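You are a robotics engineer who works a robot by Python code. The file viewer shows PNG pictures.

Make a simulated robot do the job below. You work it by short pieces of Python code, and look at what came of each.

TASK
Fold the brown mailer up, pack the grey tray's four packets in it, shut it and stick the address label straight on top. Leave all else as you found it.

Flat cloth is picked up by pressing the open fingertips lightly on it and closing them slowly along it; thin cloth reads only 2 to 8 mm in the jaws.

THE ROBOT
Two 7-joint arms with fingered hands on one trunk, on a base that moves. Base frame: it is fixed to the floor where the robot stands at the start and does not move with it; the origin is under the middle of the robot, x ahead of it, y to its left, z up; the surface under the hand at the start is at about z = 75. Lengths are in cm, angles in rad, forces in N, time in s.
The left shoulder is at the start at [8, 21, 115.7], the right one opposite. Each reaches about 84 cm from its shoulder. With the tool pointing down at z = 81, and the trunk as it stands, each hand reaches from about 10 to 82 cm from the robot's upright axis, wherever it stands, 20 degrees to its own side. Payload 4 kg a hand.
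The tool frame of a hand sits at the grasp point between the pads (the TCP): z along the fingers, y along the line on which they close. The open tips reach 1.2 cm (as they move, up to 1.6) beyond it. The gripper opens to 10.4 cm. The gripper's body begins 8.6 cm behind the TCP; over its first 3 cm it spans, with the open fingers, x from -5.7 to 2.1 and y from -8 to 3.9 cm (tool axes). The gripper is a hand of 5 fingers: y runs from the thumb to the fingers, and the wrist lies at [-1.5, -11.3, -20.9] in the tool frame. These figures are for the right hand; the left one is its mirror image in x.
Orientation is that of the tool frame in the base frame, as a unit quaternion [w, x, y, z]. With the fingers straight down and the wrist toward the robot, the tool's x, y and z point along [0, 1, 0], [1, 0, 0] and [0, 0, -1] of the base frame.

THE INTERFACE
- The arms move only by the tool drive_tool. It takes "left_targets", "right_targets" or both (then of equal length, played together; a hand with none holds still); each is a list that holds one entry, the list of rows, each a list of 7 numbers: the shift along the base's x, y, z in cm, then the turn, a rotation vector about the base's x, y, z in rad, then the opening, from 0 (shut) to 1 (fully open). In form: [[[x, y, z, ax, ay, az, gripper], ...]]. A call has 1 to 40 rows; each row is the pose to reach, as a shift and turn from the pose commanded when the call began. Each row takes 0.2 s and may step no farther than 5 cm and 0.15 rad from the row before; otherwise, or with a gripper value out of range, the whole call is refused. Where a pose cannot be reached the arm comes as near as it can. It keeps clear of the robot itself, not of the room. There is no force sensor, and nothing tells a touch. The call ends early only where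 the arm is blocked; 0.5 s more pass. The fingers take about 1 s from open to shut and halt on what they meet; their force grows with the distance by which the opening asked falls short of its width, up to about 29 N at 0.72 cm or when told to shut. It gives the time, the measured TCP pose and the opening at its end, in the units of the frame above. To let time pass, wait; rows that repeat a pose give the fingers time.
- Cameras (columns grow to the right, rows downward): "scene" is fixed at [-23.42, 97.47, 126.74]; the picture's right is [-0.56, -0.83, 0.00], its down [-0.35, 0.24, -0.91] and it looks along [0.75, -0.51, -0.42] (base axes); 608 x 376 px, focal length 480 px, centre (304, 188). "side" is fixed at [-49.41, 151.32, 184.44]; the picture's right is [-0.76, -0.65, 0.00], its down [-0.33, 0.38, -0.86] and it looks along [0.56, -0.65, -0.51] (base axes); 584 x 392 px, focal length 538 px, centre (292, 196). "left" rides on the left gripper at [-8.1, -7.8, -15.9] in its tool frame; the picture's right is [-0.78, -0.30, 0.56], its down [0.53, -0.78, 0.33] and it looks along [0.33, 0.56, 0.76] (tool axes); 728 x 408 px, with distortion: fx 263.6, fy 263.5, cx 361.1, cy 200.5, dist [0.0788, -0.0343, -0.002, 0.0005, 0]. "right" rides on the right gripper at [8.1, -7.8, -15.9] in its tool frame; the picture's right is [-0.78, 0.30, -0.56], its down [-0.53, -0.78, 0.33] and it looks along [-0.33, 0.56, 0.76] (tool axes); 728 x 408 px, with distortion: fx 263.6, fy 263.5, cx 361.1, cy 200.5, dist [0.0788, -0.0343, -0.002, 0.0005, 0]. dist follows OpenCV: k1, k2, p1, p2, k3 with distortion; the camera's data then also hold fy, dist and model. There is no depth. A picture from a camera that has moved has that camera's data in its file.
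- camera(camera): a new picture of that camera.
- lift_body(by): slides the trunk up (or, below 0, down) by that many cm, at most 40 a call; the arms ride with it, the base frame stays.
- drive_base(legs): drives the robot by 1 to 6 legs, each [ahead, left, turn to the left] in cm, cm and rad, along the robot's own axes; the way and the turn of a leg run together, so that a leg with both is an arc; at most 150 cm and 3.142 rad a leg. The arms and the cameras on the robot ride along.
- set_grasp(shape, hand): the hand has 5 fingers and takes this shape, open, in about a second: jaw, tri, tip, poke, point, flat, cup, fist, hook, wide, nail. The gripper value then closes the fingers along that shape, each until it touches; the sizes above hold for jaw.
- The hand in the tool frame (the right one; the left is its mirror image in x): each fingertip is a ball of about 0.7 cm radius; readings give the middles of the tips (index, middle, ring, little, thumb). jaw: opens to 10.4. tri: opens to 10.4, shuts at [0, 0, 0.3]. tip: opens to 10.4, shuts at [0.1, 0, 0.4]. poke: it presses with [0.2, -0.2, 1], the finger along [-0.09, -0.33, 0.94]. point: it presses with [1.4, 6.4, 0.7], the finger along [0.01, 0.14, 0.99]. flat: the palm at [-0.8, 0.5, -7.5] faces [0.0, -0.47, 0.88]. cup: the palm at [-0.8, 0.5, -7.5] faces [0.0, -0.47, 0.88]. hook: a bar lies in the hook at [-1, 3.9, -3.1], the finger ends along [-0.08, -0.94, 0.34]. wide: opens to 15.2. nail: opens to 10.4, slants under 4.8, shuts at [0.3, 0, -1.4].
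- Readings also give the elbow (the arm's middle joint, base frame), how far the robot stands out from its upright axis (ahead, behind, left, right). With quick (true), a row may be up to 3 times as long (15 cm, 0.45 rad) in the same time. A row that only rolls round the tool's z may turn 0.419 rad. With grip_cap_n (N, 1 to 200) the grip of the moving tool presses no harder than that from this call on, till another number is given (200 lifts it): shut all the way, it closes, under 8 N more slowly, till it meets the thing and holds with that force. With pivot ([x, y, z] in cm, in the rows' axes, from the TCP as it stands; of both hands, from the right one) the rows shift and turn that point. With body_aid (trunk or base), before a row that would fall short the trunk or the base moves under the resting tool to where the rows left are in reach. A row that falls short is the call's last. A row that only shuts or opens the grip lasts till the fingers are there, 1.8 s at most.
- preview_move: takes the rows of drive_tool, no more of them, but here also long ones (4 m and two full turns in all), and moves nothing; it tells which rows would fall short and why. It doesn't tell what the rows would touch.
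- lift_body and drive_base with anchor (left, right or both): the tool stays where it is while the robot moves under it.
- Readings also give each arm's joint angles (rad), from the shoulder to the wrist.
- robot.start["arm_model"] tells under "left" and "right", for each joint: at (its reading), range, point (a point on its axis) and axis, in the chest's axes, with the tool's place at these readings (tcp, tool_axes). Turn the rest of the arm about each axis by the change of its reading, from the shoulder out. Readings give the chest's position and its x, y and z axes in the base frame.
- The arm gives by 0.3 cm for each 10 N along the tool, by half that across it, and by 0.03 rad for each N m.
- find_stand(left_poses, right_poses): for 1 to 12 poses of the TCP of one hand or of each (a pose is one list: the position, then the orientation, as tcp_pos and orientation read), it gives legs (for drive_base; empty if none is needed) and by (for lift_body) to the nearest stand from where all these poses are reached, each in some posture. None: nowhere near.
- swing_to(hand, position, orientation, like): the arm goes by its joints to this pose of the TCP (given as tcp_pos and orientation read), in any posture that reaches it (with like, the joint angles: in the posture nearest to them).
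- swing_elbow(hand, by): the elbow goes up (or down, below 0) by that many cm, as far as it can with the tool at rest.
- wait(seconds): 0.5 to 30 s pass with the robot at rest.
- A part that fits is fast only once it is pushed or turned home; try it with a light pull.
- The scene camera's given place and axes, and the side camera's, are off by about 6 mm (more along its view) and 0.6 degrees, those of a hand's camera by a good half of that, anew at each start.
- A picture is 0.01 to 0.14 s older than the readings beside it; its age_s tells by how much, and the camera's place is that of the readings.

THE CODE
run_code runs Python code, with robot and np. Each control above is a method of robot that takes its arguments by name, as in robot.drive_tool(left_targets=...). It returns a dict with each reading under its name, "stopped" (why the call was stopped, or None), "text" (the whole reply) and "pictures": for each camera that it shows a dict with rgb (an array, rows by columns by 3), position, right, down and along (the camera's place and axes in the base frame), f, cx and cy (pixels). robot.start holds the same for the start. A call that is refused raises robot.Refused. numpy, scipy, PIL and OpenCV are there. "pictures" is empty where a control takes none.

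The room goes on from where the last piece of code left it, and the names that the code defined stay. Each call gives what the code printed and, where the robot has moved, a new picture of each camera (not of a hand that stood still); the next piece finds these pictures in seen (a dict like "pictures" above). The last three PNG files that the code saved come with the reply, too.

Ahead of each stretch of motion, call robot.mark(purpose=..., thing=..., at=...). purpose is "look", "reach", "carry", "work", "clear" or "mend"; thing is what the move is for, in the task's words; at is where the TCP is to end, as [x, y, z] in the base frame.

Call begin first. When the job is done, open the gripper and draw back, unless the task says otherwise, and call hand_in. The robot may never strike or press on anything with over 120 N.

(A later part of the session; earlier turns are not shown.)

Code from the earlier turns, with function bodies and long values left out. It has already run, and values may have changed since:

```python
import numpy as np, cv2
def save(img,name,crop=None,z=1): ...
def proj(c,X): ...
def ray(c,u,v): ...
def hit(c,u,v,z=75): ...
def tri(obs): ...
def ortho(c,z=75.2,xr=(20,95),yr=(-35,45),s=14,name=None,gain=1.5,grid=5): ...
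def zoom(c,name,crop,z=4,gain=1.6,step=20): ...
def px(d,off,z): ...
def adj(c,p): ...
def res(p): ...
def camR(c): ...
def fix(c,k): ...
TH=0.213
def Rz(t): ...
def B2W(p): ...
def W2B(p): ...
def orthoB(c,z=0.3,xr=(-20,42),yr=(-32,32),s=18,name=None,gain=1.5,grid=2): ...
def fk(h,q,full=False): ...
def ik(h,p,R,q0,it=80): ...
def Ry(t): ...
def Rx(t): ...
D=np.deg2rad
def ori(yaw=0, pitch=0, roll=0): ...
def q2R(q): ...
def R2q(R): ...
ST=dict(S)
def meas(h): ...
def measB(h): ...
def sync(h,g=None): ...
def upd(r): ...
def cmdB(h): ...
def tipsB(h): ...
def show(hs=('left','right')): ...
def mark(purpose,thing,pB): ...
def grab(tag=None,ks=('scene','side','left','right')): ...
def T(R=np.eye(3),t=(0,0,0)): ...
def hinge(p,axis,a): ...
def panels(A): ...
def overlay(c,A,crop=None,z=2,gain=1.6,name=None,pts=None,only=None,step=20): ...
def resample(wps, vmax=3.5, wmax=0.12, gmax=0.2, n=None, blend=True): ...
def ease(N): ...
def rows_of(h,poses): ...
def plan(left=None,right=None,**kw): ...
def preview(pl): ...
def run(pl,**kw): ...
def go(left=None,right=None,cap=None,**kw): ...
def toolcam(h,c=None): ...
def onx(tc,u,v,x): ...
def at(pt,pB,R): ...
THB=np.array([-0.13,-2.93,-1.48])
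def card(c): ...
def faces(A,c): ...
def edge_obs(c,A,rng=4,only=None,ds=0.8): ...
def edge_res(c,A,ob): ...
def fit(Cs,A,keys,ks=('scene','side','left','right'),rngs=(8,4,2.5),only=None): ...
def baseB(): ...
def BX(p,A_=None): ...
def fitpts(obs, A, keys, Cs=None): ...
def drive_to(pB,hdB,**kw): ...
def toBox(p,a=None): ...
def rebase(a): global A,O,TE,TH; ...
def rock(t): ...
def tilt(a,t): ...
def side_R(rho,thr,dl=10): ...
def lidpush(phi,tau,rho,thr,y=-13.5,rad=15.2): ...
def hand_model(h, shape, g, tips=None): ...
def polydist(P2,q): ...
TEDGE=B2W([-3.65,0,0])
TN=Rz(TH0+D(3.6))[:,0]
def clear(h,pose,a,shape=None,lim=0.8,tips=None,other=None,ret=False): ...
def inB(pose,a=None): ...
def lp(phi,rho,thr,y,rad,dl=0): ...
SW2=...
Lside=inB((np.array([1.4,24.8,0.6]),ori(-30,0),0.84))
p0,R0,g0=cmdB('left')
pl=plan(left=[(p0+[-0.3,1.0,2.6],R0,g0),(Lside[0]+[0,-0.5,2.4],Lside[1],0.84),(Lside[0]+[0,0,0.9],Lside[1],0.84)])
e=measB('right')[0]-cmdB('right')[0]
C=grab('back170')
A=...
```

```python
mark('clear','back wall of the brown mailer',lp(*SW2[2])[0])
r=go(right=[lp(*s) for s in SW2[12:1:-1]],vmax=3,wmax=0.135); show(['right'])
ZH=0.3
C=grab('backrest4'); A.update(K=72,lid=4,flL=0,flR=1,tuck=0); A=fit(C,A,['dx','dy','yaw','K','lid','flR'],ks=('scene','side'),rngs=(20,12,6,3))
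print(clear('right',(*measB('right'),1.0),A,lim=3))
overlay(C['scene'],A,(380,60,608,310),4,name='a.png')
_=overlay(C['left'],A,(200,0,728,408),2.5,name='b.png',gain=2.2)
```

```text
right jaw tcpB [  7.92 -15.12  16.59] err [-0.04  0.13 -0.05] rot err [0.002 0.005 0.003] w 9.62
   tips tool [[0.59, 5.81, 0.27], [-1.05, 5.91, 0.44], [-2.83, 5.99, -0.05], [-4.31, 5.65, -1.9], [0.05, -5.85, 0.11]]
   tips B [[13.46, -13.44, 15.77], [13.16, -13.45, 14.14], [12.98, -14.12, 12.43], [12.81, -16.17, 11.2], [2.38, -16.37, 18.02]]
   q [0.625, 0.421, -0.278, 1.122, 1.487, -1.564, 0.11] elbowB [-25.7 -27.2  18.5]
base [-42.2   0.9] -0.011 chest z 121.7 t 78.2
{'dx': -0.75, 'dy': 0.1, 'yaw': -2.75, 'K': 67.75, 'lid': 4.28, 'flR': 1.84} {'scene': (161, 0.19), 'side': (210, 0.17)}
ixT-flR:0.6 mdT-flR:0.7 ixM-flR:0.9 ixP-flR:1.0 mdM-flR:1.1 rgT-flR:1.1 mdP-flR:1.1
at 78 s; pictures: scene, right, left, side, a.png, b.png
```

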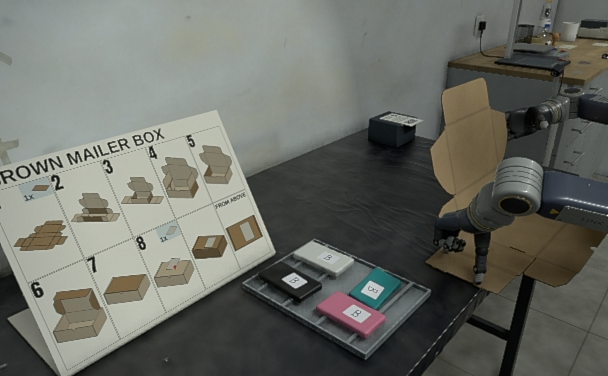

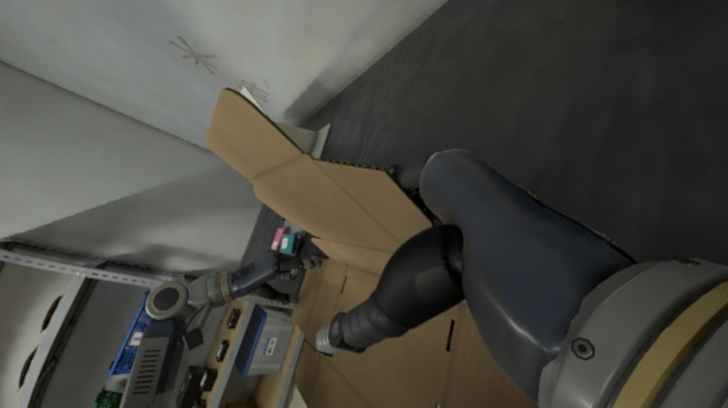

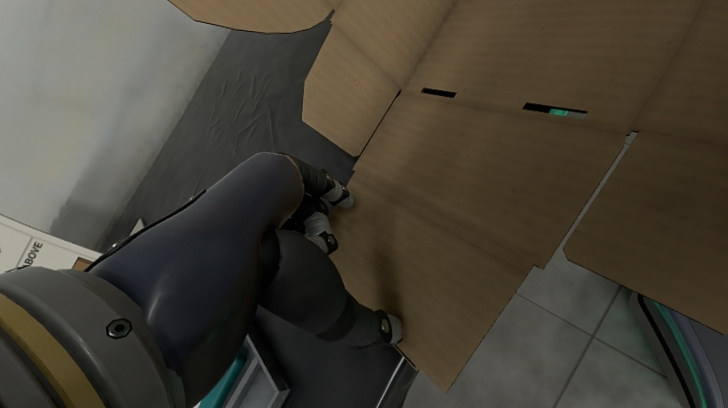

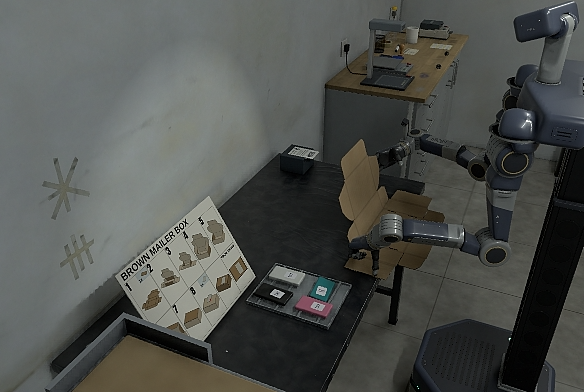

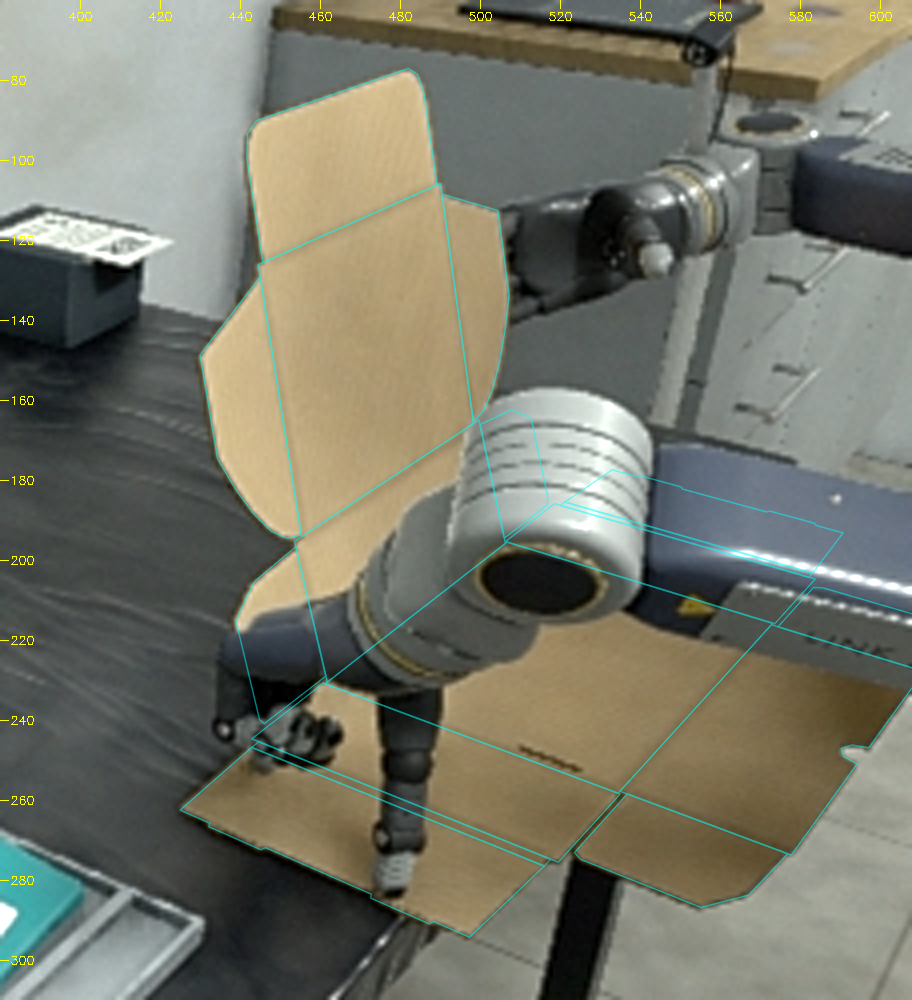

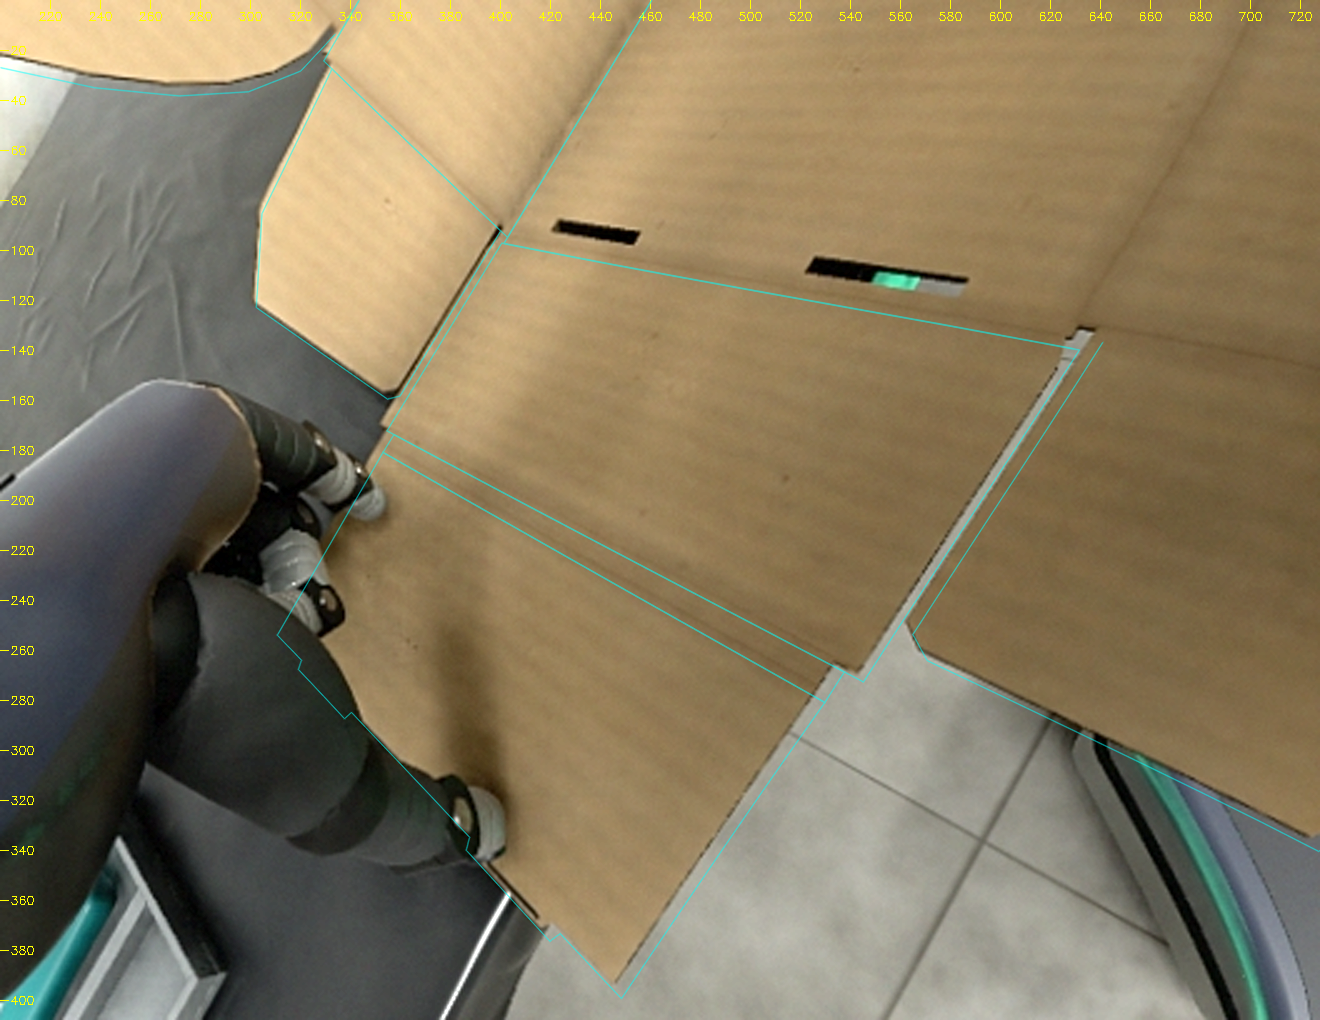

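```python
rebase(dict(dx=-0.74,dy=0.0,yaw=-2.8))
def chk(pl,a=None,lim=0.5,shapes={},every=1):
    N=len(next(iter(pl.values())))
    for i in range(0,N,every):
        s=''
        for h in pl:
            h2='left' if h=='right' else 'right'; o=pl[h2][i] if h2 in pl else cmdB(h2)
            aa=a[i] if isinstance(a,list) else (a or A)
            t=clear(h,pl[h][i],aa,shape=shapes.get(h),lim=lim,other=(o,shapes.get(h2) or ST[h2+'_shape']))
            if t: s+=f' {h[0].upper()}{np.round(pl[h][i][0],1).tolist()} {t}'
        if s: print(i,s)
p0,R0,_=cmdB('right')
RH=(np.array([1.9,-5.5,0.72]),ori(86,0),0.7)
plR=plan(right=[(p0+[0,-7,0],R0,1.0),((4.5,-22,14.5),ori(20,0,55),0.9),((1.5,-12,10),ori(65,5,15),0.75),(RH[0]+[0,0,3],RH[1],0.7),(RH[0]+[0,0,1.1],RH[1],0.7)])
plR['right'].append(RH)
print(len(plR['right'])); chk(plR,lim=1.0); r=preview(plR)
```

```text
22
0  R[9.4, -16.5, 16.6] ixT-flR:0.6 mdT-flR:0.8
1  R[9.3, -19.7, 16.6] ixT-flR:0.7 mdT-flR:0.8
11  R[3.0, -16.8, 12.2] ltM-flR:0.9
20  R[1.9, -5.5, 1.8] mdT-floor:0.4 ixT-floor:0.5 thT-floor:0.6 mdT-table:0.7 ixT-table:0.8 rgT-floor:0.8 thT-table:0.9
21  R[1.9, -5.5, 0.7] mdT-floor:-0.7 ixT-floor:-0.6 thT-floor:-0.5 mdT-table:-0.4 rgT-floor:-0.3 ixT-table:-0.3 thT-table:-0.2
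every row is in reach
right fingertips at the last pose, as now bent (base frame): [[29.6, 6.2, 75.4], [31.2, 6.5, 75.3], [32.9, 6.9, 75.7], [34.5, 6.8, 77.6], [32.1, -5.3, 75.6]]
at 80 s; pictures: scene, side
```

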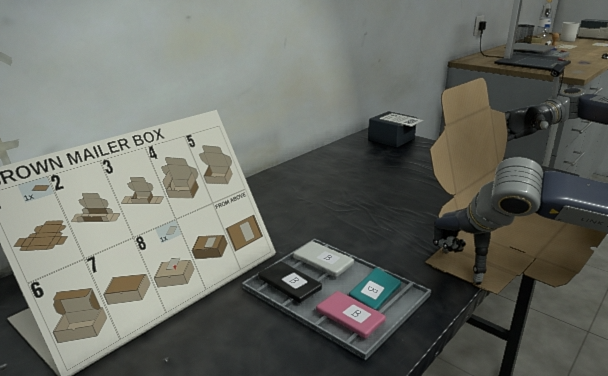

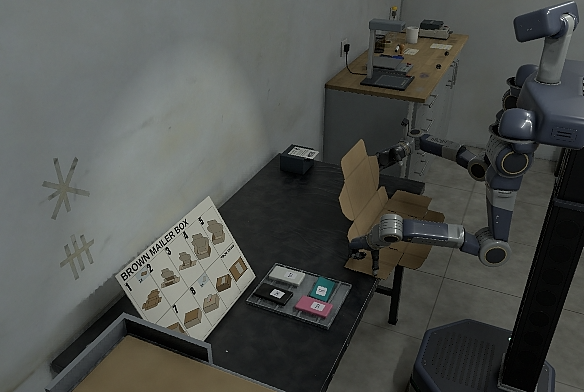

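```python
RF=ori(-12,30)
pF=at(THB,(-17.6,7.5,0.3),RF)
p0,R0,_=cmdB('left')
pl=plan(left=[(p0+[-1,-0.5,3.5],R0,0.8),(pF+[2,4,5],ori(-15,22),0.42),(pF,RF,0.42)])
n=len(plR['right']); f,_=resample([cmdB('left'),(p0+[-1,-0.5,3.5],R0,0.8),(pF+[2,4,5],ori(-15,22),0.42),(pF,RF,0.42)])
pl={'right':plR['right'],'left':[f(s) for s in ease(n)]}
chk({'left':pl['left']},lim=0.7)
r=preview(pl)
if 'every row' in r['text']:
    mark('reach','front wall of the brown mailer',pF)
    r=run(pl); show()
    C=grab('front0'); A=fit(C,A,['dx','dy','yaw','K','lid'],ks=('scene','side'))
    _=overlay(C['left'],A,(250,0,728,408),2.5,name='b.png',gain=2.2)
```

```text
0  L[1.2, 24.8, 1.3] ixT-IL:-0.0 thT-IL:0.1 ixT-table:0.3 thT-table:0.4
every row is in reach
left fingertips at the last pose, as now bent (base frame): [[17.0, 9.0, 77.7], [9.7, 9.7, 79.4], [9.0, 11.3, 79.9], [8.5, 12.4, 80.4], [8.0, 8.8, 72.7]]
right fingertips at the last pose, as now bent (base frame): [[29.6, 6.2, 75.4], [31.2, 6.5, 75.3], [32.9, 6.9, 75.7], [34.5, 6.8, 77.6], [32.1, -5.3, 75.6]]
left nail tcpB [-14.57   6.99   0.67] err [-0.2   0.05  0.19] rot err [ 0.001 -0.001  0.004] w 4.39
   tips tool [[-0.11, 2.93, -1.4], [0.94, -0.41, -4.76], [2.44, -0.72, -5.45], [3.59, -0.83, -6.22], [-0.1, -2.87, -1.48]]
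   tips B [[-12.8, 6.51, 3.35], [-17.06, 8.47, 4.59], [-17.35, 10.06, 5.03], [-17.59, 11.28, 5.64], [-17.75, 7.55, 0.52]]
   q [-0.426, -0.799, -0.257, 1.792, 1.131, 0.447, -1.129] elbowB [-54.7  28.8  27. ]
right jaw tcpB [ 1.87 -5.43  1.53] err [-0.03  0.07  0.81] rot err [ 0.011 -0.006  0.006] w 7.32
   tips tool [[0.63, 4.34, 0.47], [-1.08, 4.33, 0.44], [-2.7, 4.48, 0.01], [-4.35, 4.6, -1.38], [0.0, -4.53, 0.29]]
   tips B [[1.52, -1.05, 1.11], [3.22, -1.17, 1.15], [4.85, -1.13, 1.59], [6.49, -1.13, 2.99], [1.58, -9.94, 1.19]]
   q [0.485, 0.319, -0.773, 1.426, 0.831, -1.407, -1.21] elbowB [-25.6 -26.9  17.8]
base [-41.5  -1.2] 0.038 chest z 121.63 t 87.9
{'dx': -0.03, 'dy': 0.06, 'yaw': 0.02, 'K': 65.73, 'lid': 4.61} {'scene': (188, 0.2), 'side': (206, 0.19)}
at 88 s; pictures: scene, right, left, side, b.png
```

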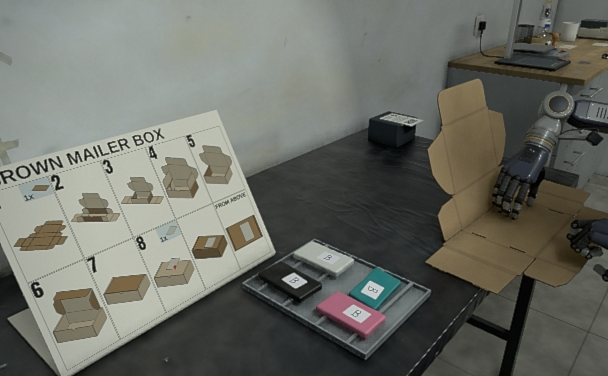

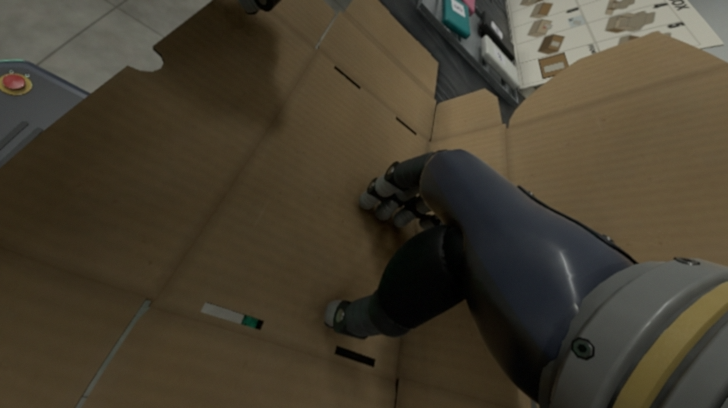

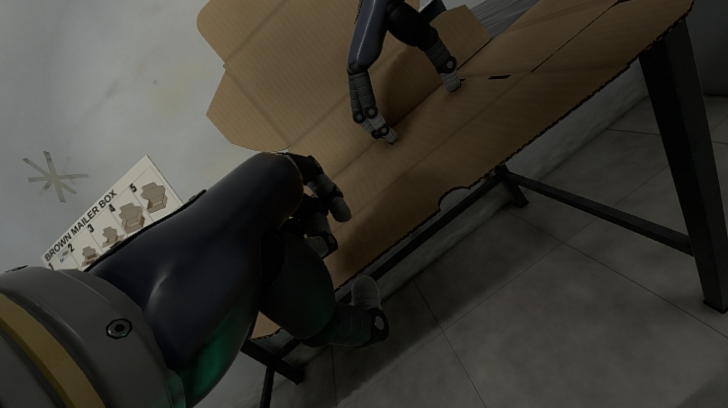

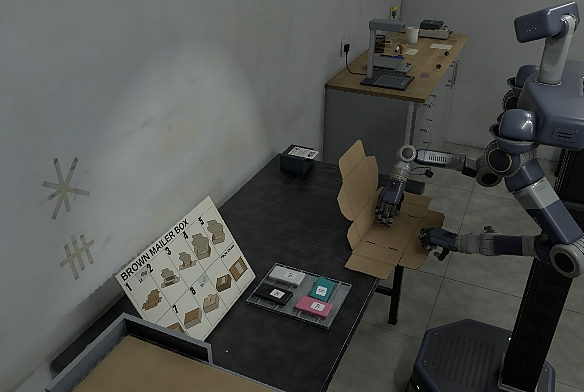

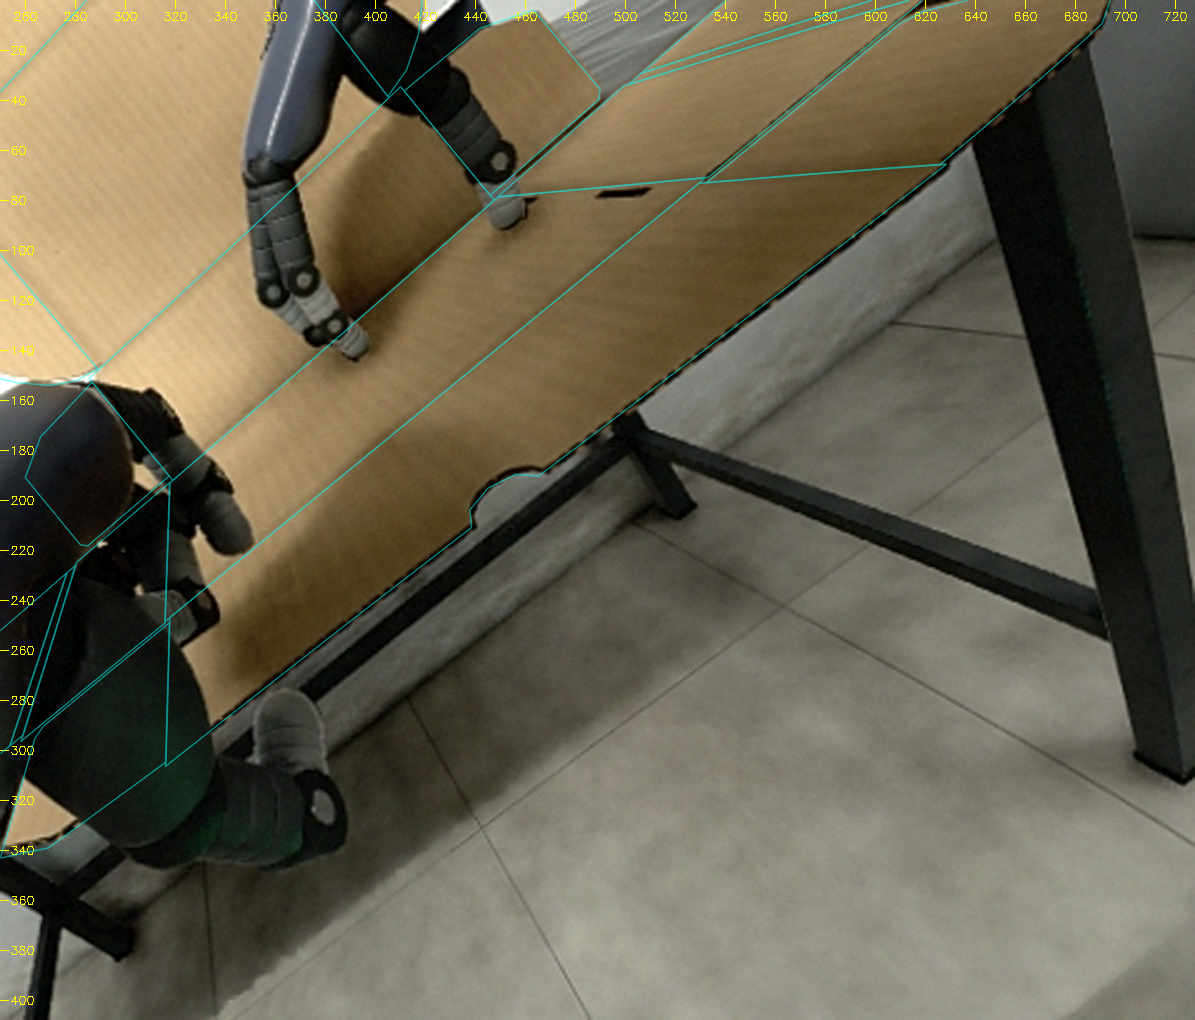

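```python
def fp(phi,rad=6.4,y=7.5,pitch=None):
    u=np.array([-np.cos(D(phi)),0,np.sin(D(phi))]); n=np.array([np.sin(D(phi)),0,np.cos(D(phi))])
    c=np.array([-7.65,y,0.3])+u*rad-n*1.03
    R=ori(-12,30-26*np.clip(phi,0,140)/140 if pitch is None else pitch)
    return (at(THB,c,R),R,0.42)
L=[(at(THB,(-17.0,7.5,-1.2),RF),RF,0.42),(at(THB,(-15.5,7.5,-1.3),RF),RF,0.42),(at(THB,(-14.2,7.5,-1.2),RF),RF,0.42)]
ph=[4,16,30,45,60,75,90,104,116,126,133,137]
L+=[fp(p) for p in ph]
chk({'left':L},[dict(A,F=max(p,0)) for p in [0,0,0]+ph],lim=0.4)
mark('work','front wall of the brown mailer',L[-1][0])
r=run({'left':L}); show()
C=grab('front137'); A.update(F=135); A=fit(C,A,['dx','dy','yaw','K','F'],ks=('scene','side'))
overlay(C['scene'],A,(380,60,608,310),4,name='a.png')
_=overlay(C['right'],A,(0,0,500,408),2.5,name='b.png',gain=2.2)
```

```text
3  L[-10.9, 6.9, -0.1] thT-F:0.0 thM-F:0.0 thP-F:0.4
4  L[-10.8, 6.9, 1.1] thT-F:-0.0 thM-F:0.2
5  L[-10.5, 6.9, 2.5] thT-F:-0.0
6  L[-9.7, 6.9, 3.8] thT-F:-0.0
7  L[-8.5, 7.0, 4.9] thT-F:-0.0
8  L[-7.1, 7.0, 5.6] thT-F:-0.1
9  L[-5.5, 7.0, 5.9] thT-F:-0.1
10  L[-4.0, 7.0, 5.8] thT-F:-0.0
11  L[-2.7, 7.0, 5.5] thT-F:-0.0
12  L[-1.7, 7.0, 4.9] thT-F:-0.0
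13  L[-1.0, 7.0, 4.5] thT-F:-0.0
14  L[-0.7, 7.0, 4.2] thT-F:-0.0
left nail tcpB [-0.66  6.92  4.38] err [ 0.01 -0.08  0.2 ] rot err [ 0.004 -0.003  0.003] w 4.39
   tips tool [[-0.11, 2.93, -1.4], [0.94, -0.41, -4.76], [2.44, -0.72, -5.45], [3.59, -0.83, -6.22], [-0.05, -3.03, -1.43]]
   tips B [[2.06, 6.22, 6.02], [-1.25, 7.98, 9.09], [-1.3, 9.52, 9.76], [-1.24, 10.68, 10.53], [-3.74, 7.51, 5.56]]
   q [0.593, -0.265, -0.857, 1.892, -0.18, -0.984, -0.038] elbowB [-42.3  15.6  18. ]
right jaw tcpB [ 2.08 -5.36  1.46] err [0.18 0.14 0.74] rot err [ 0.004 -0.003 -0.   ] w 7.03
   tips tool [[0.55, 4.11, 0.36], [-1.04, 4.29, 0.36], [-2.7, 4.48, 0.01], [-4.35, 4.6, -1.38], [0.08, -4.19, 0.34]]
   tips B [[1.82, -1.22, 1.11], [3.42, -1.16, 1.12], [5.08, -1.08, 1.47], [6.73, -1.08, 2.87], [1.71, -9.54, 1.1]]
   q [0.482, 0.323, -0.773, 1.426, 0.822, -1.403, -1.199] elbowB [-25.3 -26.9  17.9]
base [-41.5  -1.2] 0.038 chest z 121.78 t 92.6
{'dx': 0.47, 'dy': 0.18, 'yaw': -2.2, 'K': 63.88, 'F': 145.44} {'scene': (231, 0.23), 'side': (235, 0.15)}
at 93 s; pictures: scene, left, side, a.png, b.png
```

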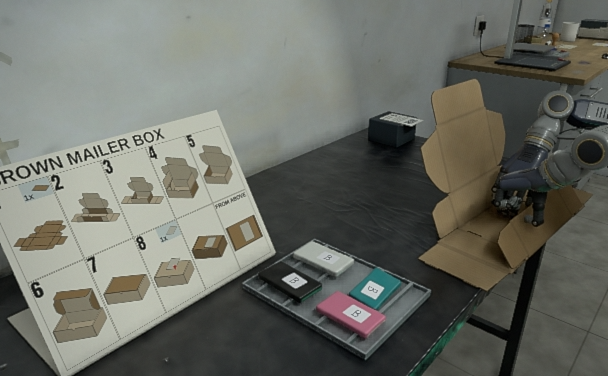

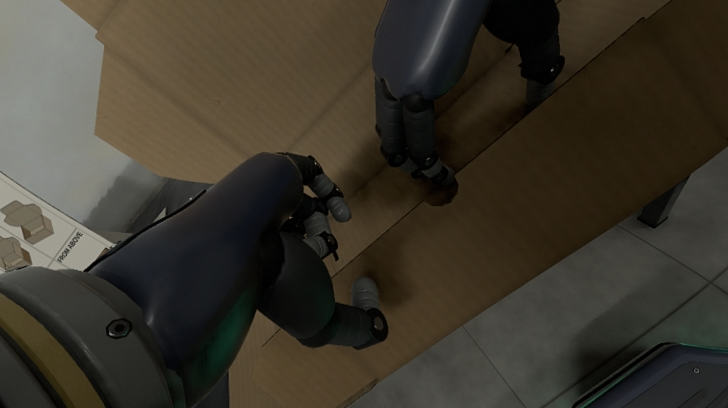

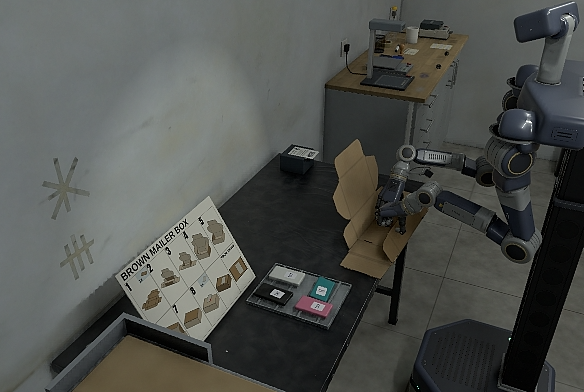

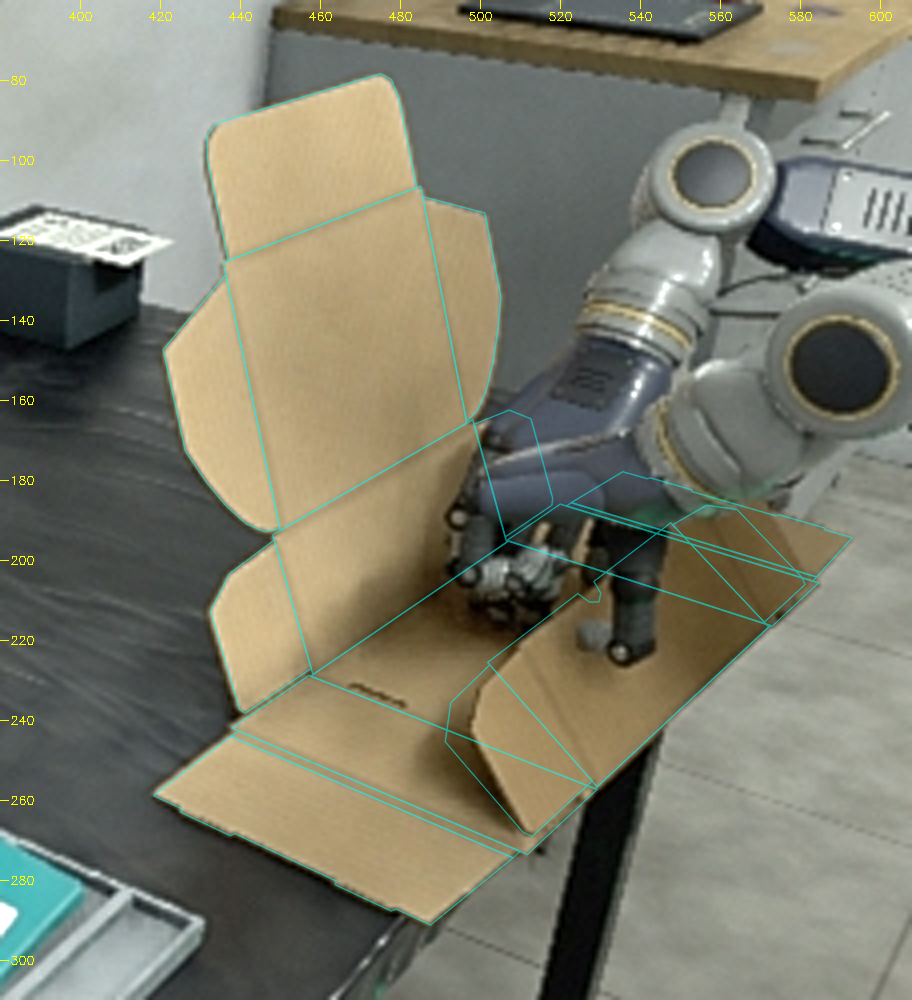

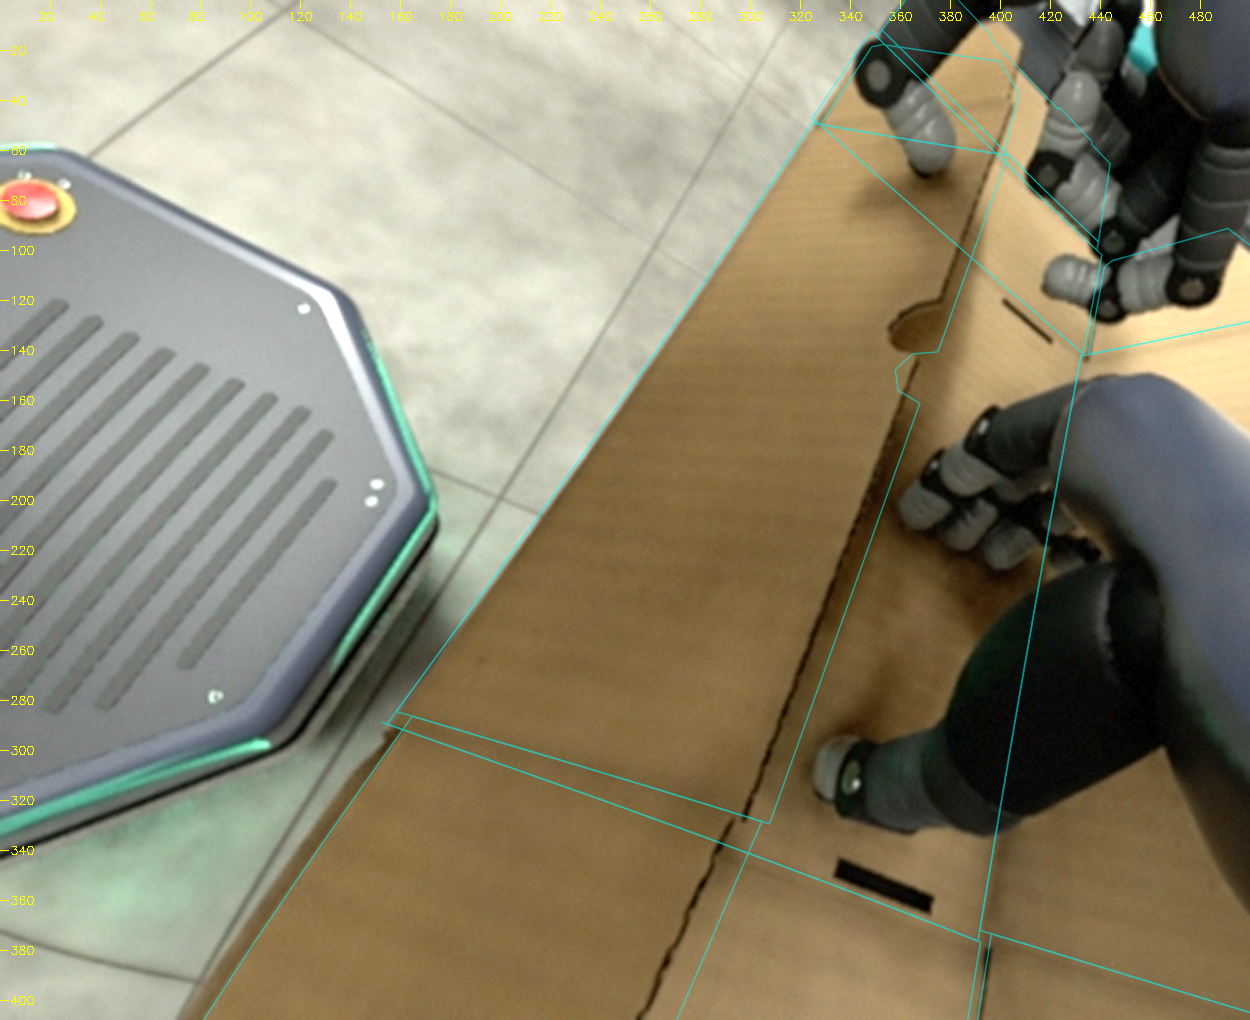

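```python
A['F']=128
A=fitpts([('right',376.5,120,'F',(-15.4,1.05,0)),('right',366,142,'F',(-15.4,-1.05,0)),('right',356,133,'F',(-14.4,0,0)),('right',296.5,326,'F',(-15.4,-11.9,0)),('right',354,356,'floor',(4.1,-11.45)),('right',411,128,'floor',(4.1,11.45)),('left',456,178,'F',(-15.4,-1.05,0)),('left',428,203,'F',(-15.4,1.05,0))],A,['F','dx','dy','yaw'])
A=fit(C,A,['dx','dy','yaw','K'],ks=('scene','side'),only=['IL','SL','K','lid','tuck','flL','eKL','IR'])
_=overlay(C['scene'],A,(380,60,608,310),4,name='a.png')
```

```text
{'F': 132.88, 'dx': 0.61, 'dy': -0.02, 'yaw': -2.15} [-2.1, 0.8, 0.2, 0.2, -0.1, -2.1, -0.6, 0.1, -0.4, -4.0, -0.4, 0.4, -0.1, -2.5, -0.7, -3.6]
{'dx': 0.47, 'dy': 0.16, 'yaw': -2.31, 'K': 63.85} {'scene': (138, 0.2), 'side': (128, 0.18)}
at 93 s; pictures: a.png
```

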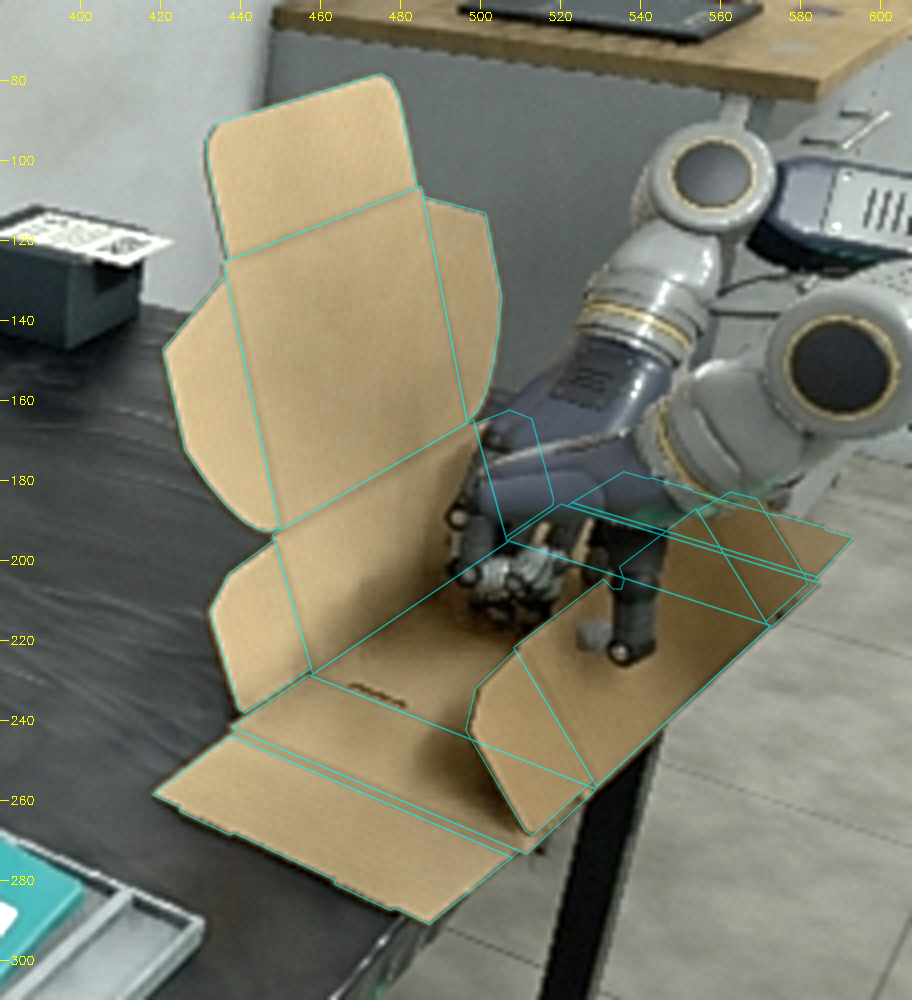

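```python
r=run({'left':[inB(fp(138,6.3)),inB(fp(142,6.3))]}); show(['left'])
upd(robot.wait(seconds=25))
C=grab('fronthold',('scene','side','right')); A=fit(C,A,['dx','dy','yaw','K'],ks=('scene','side'),only=['IL','SL','K','lid','tuck','flL','eKL','IR'])
zoom(C['right'],'a.png',(250,0,450,408),3,gain=2.2)
L=[inB(fp(p,r_)) for p,r_ in[(134,6.3),(120,6.4),(104,6.4),(88,6.4),(74,6.4),(62,6.5),(54,6.6)]]
mark('clear','front wall of the brown mailer',L[-1][0])
r=run({'left':L}); show(['left'])
C=grab('frontrest'); A['F']=72
overlay(C['scene'],A,(380,60,608,310),4,name='b.png')
_=overlay(C['right'],A,(0,0,500,408),2.5,name='c.png',gain=2.2)
```

```text
left nail tcpB [0.28 7.14 3.99] err [-0.14 -0.02  0.27] rot err [0.001 0.002 0.   ] w 4.42
   tips tool [[-0.11, 2.93, -1.4], [0.94, -0.41, -4.76], [2.44, -0.72, -5.45], [3.59, -0.83, -6.22], [-0.17, -2.98, -1.46]]
   tips B [[2.99, 6.34, 5.59], [-0.2, 8.23, 8.71], [-0.17, 9.77, 9.38], [-0.05, 10.93, 10.14], [-2.74, 7.74, 5.24]]
   q [0.593, -0.199, -0.852, 1.859, -0.101, -1.012, -0.075] elbowB [-40.5  16.9  17.7]
base [-41.5  -1.2] 0.038 chest z 121.59 t 93.5
{'dx': 0.58, 'dy': 0.19, 'yaw': -2.79, 'K': 63.77} {'scene': (140, 0.23), 'side': (127, 0.17)}
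left nail tcpB [-8.11  7.41  4.74] err [ 0.11 -0.17  0.1 ] rot err [-0.001  0.002 -0.   ] w 4.39
   tips tool [[-0.11, 2.93, -1.4], [0.94, -0.41, -4.76], [2.44, -0.72, -5.45], [3.59, -0.83, -6.22], [-0.08, -3.0, -1.48]]
   tips B [[-5.93, 6.72, 7.05], [-9.8, 8.83, 9.08], [-9.93, 10.42, 9.62], [-9.99, 11.62, 10.3], [-11.34, 8.18, 5.11]]
   q [0.229, -0.723, -0.365, 2.023, 0.19, -0.387, -0.511] elbowB [-54.5  15.   25.6]
base [-41.5  -1.2] 0.038 chest z 121.84 t 120.4
at 120 s; pictures: scene, left, side, a.png, b.png, c.png
```

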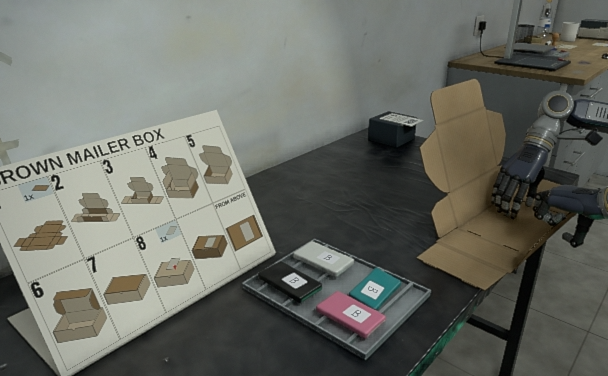

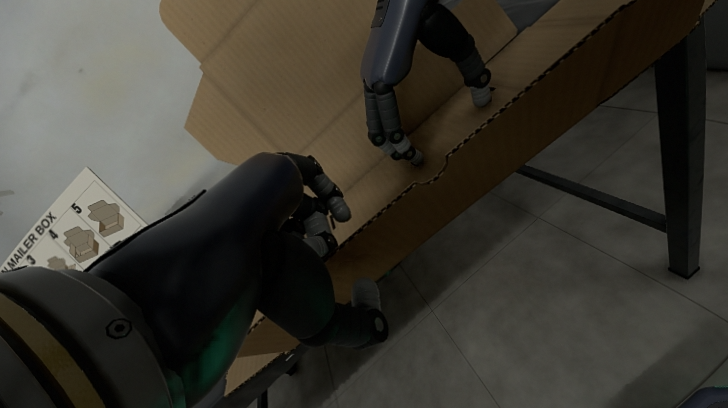

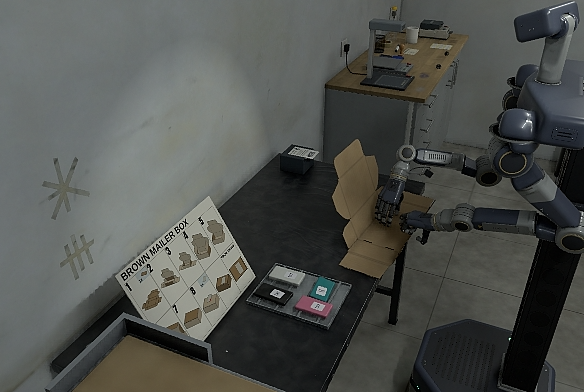

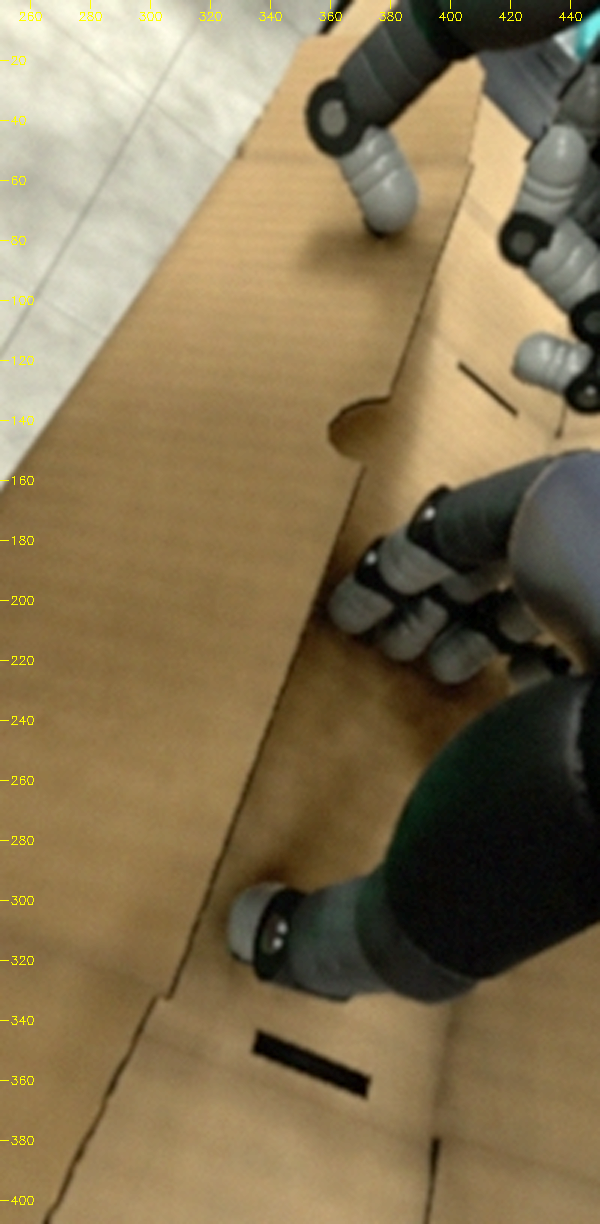

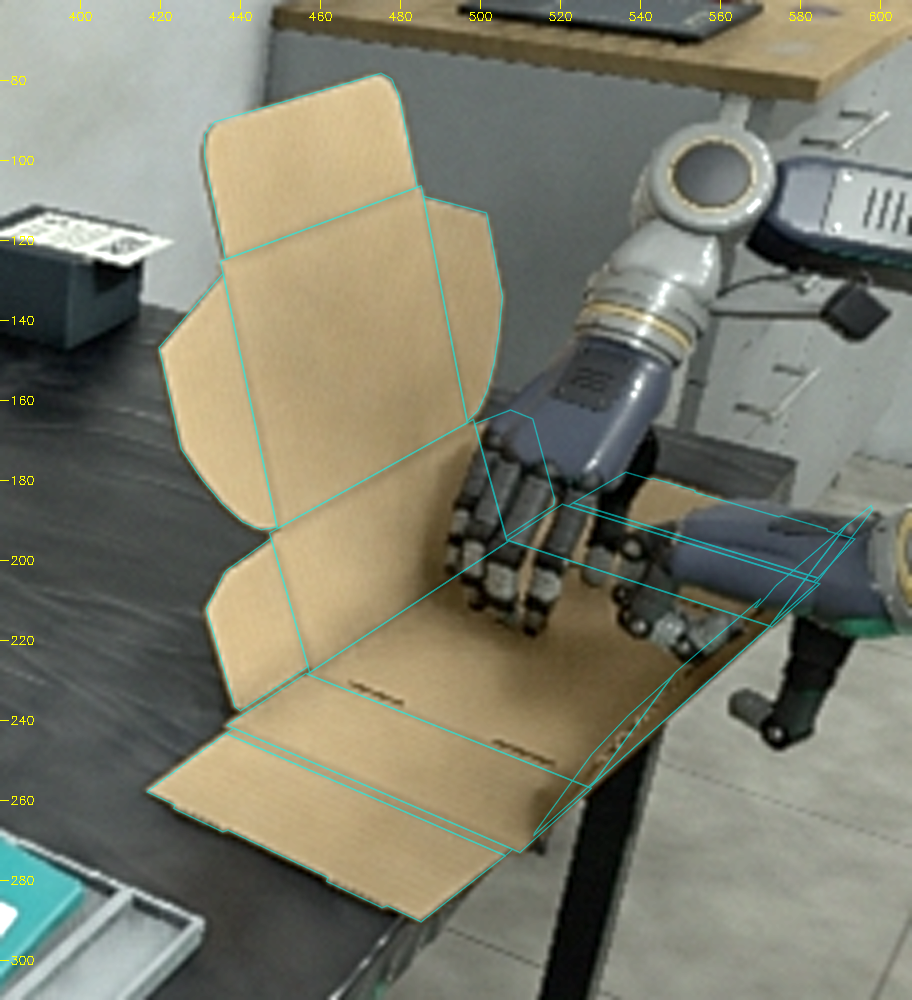

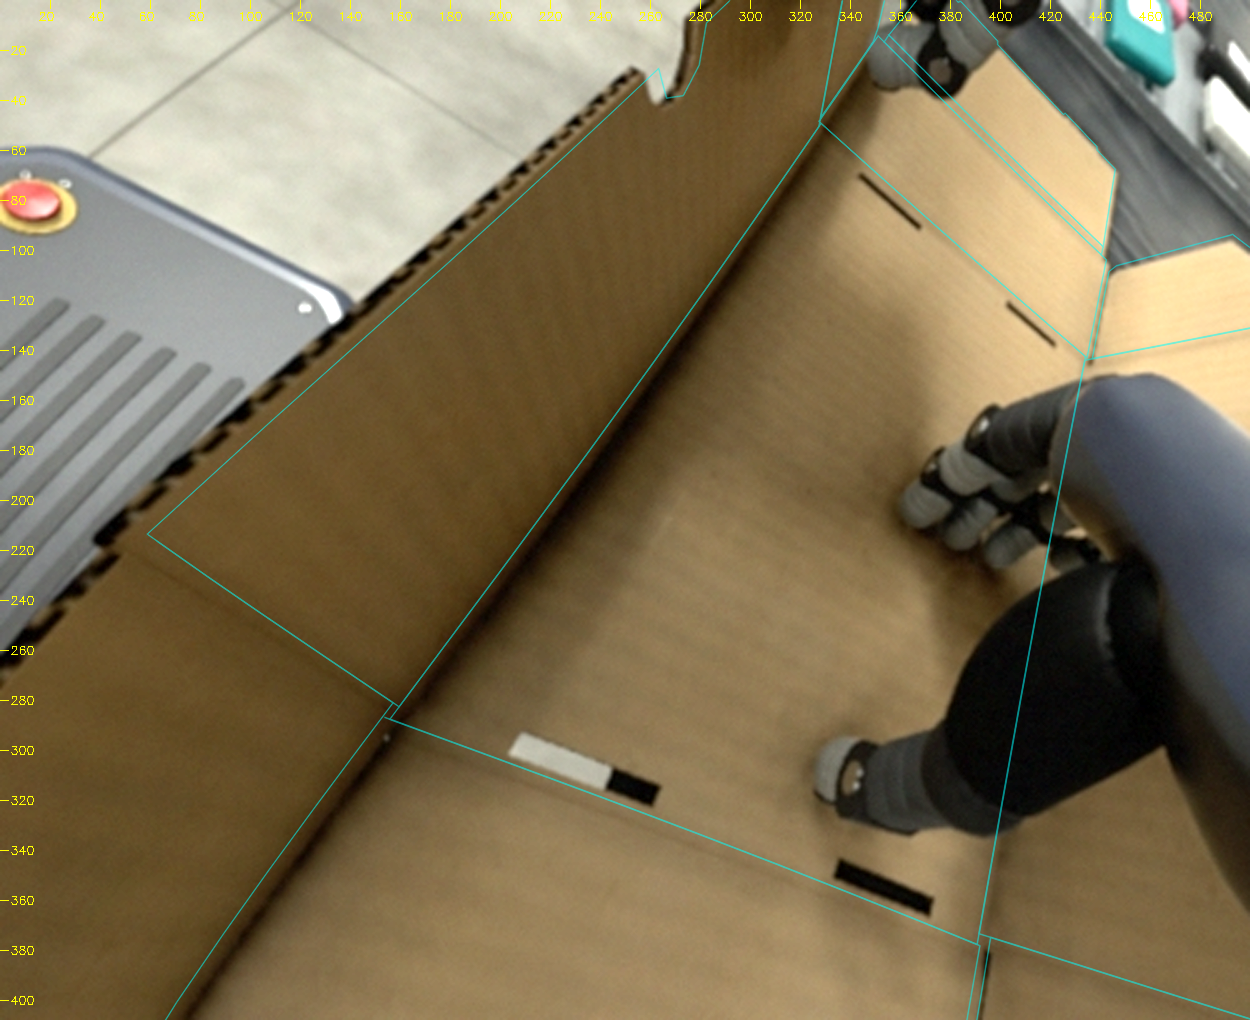

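```python
A=fitpts([('right',256.5,28,'F',(-15.4,-1.05)),('right',46,217,'F',(-15.4,-11.9)),('right',354,356,'floor',(4.1,-11.45)),('right',234,308,'floor',(-4,-11.45)),('right',411,128,'floor',(4.1,11.45)),('right',356,80,'floor',(-4,11.45))],A,['F','dx','dy','yaw'])
A=fit(C,A,['dx','dy','yaw','K','lid'],ks=('scene','side'),only=['IL','SL','K','lid','tuck','flL','eKL','IR'])
rebase(A)
for y in(-24,0,24):
    p=B2W([0,y,0]); print('table edge at y',y,round(-((p-TEDGE)@TN)/(Rz(TH)[:,0]@TN),2))
def ear_pose(h,wall,e,thw,u=5.2,zt=4.2,yaw=80,pitch=0,gap=0.0,a0=None,g=1.0):
    s=1 if h=='left' else -1; n='e'+wall+('L' if s>0 else 'R')
    a=dict(a0 or A); a[wall]=thw; a[n]=e; pp,M=panels(a)[n]; sx=-1 if wall=='F' else 1
    R=Rz(D(a.get('yaw',0)))@ori(-s*yaw,pitch); ix=np.array([0,5.8,0.2])
    best=None
    vs=np.linspace(1,7,25); pts=np.array([(M@[sx*(7.7+v),s*(11.9+u),0,1])[:3] for v in vs]); c=pts[np.argmin(abs(pts[:,2]-zt))]
    nrm=-M[:3,2].copy(); nrm[2]=0; nrm/=np.linalg.norm(nrm)
    for d in np.arange(4,-1,-0.05):
        p=at(ix,c+nrm*d,R); o=clear(h,(p,R,g),a,shape='nail',lim=gap+1e-6,ret=True)
        if any(k[1]==n and k[0].startswith('ix') for k in o): break
    return (p,R,g),a
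def ear_seq(h,wall,rest,amp,**kw):
    out=[ear_pose(h,wall,0,rest,gap=0.8,**kw)]
    for e,dw in[(5,0.5),(18,0.95),(36,0.8),(54,0.6),(72,0.3),(90,0),(106,-0.28),(121,-0.5),(133,-0.68),(138,-0.9)]:
        out.append(ear_pose(h,wall,e,rest+amp*dw,**kw))
    return out
sF=ear_seq('left','F',70,18); A1=dict(A,eFL=68); sK=ear_seq('left','K',64,20,a0=A1)
for sq in(sF,sK):
    for ps,a in sq: print(np.round(ps[0]+ps[1]@[0,5.8,0.2],1),clear('left',ps,a,shape='nail',lim=0.9,other=(cmdB('right'),'jaw')))
```

```text
{'F': 70.03, 'dx': 0.66, 'dy': -0.04, 'yaw': -2.82} [1.1, 0.3, -1.2, 1.4, -1.6, -3.0, 1.5, -2.0, 1.0, 1.9, -0.2, 1.1]
{'dx': 0.48, 'dy': 0.17, 'yaw': -2.91, 'K': 63.22, 'lid': 5.01} {'scene': (124, 0.18), 'side': (138, 0.14)}
table edge at y -24 -1.18
table edge at y 0 -3.41
table edge at y 24 -5.64
[-11.6  17.1   4.2] ixM-eFL:0.8
[-9.3 17.2  4.3] ixM-eFL:-0.0 ixT-eFL:0.3 ixP-eFL:0.5
[-7.2 17.2  4.2] ixM-eFL:-0.0 ixT-eFL:0.0 ixP-eFL:0.4
[-6.  16.8  4.1] ixM-eFL:-0.0 ixT-eFL:0.2 ixP-eFL:0.3
[-4.8 16.1  4.2] ixM-eFL:-0.0 ixP-eFL:0.3 ixT-eFL:0.3
[-4.  14.9  4.2] ixM-eFL:-0.0 ixP-eFL:0.1 ixT-eFL:0.4
[-3.6 13.3  4.2] ixM-eFL:-0.0 ixP-eFL:0.2 ixT-eFL:0.3
[-3.7 11.6  4.3] ixM-eFL:-0.0 ixT-eFL:0.0 ixP-eFL:0.3
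[-4.1 10.2  4.1] ixT-eFL:-0.0 ixM-eFL:0.1 ixP-eFL:0.7
[-4.8  9.2  4.2] ixT-eFL:-0.0 ixM-eFL:0.2
[-5.3  8.9  4.1] ixT-eFL:-0.0 ixM-eFL:0.3
[13.  17.1  4.2] ixM-eKL:0.8
[10.7 17.3  4.2] ixM-eKL:-0.0 ixP-eKL:0.4
[ 8.3 17.4  4.2] ixM-eKL:-0.0 ixP-eKL:0.2 ixT-eKL:0.8
[ 6.9 17.3  4.2] ixM-eKL:-0.0 ixP-eKL:0.2
[ 5.4 16.5  4.2] ixM-eKL:-0.0 ixP-eKL:0.0 ixT-eKL:0.8
[ 4.4 15.1  4.3] ixP-eKL:-0.0 ixM-eKL:-0.0 ixT-eKL:0.6
[ 3.8 13.3  4.2] ixM-eKL:-0.0 ixP-eKL:0.2 ixT-eKL:0.3
[ 4.  11.5  4.2] ixT-eKL:-0.0 ixM-eKL:0.0 ixP-eKL:0.7
[ 4.5 10.2  4.2] ixT-eKL:-0.0 ixM-eKL:0.3
[5.2 9.3 4.2] ixT-eKL:-0.0 ixM-eKL:0.4
[5.7 9.  4.1] ixT-eKL:-0.0 ixM-eKL:0.5
at 120 s; pictures: none, as the robot has not moved
```

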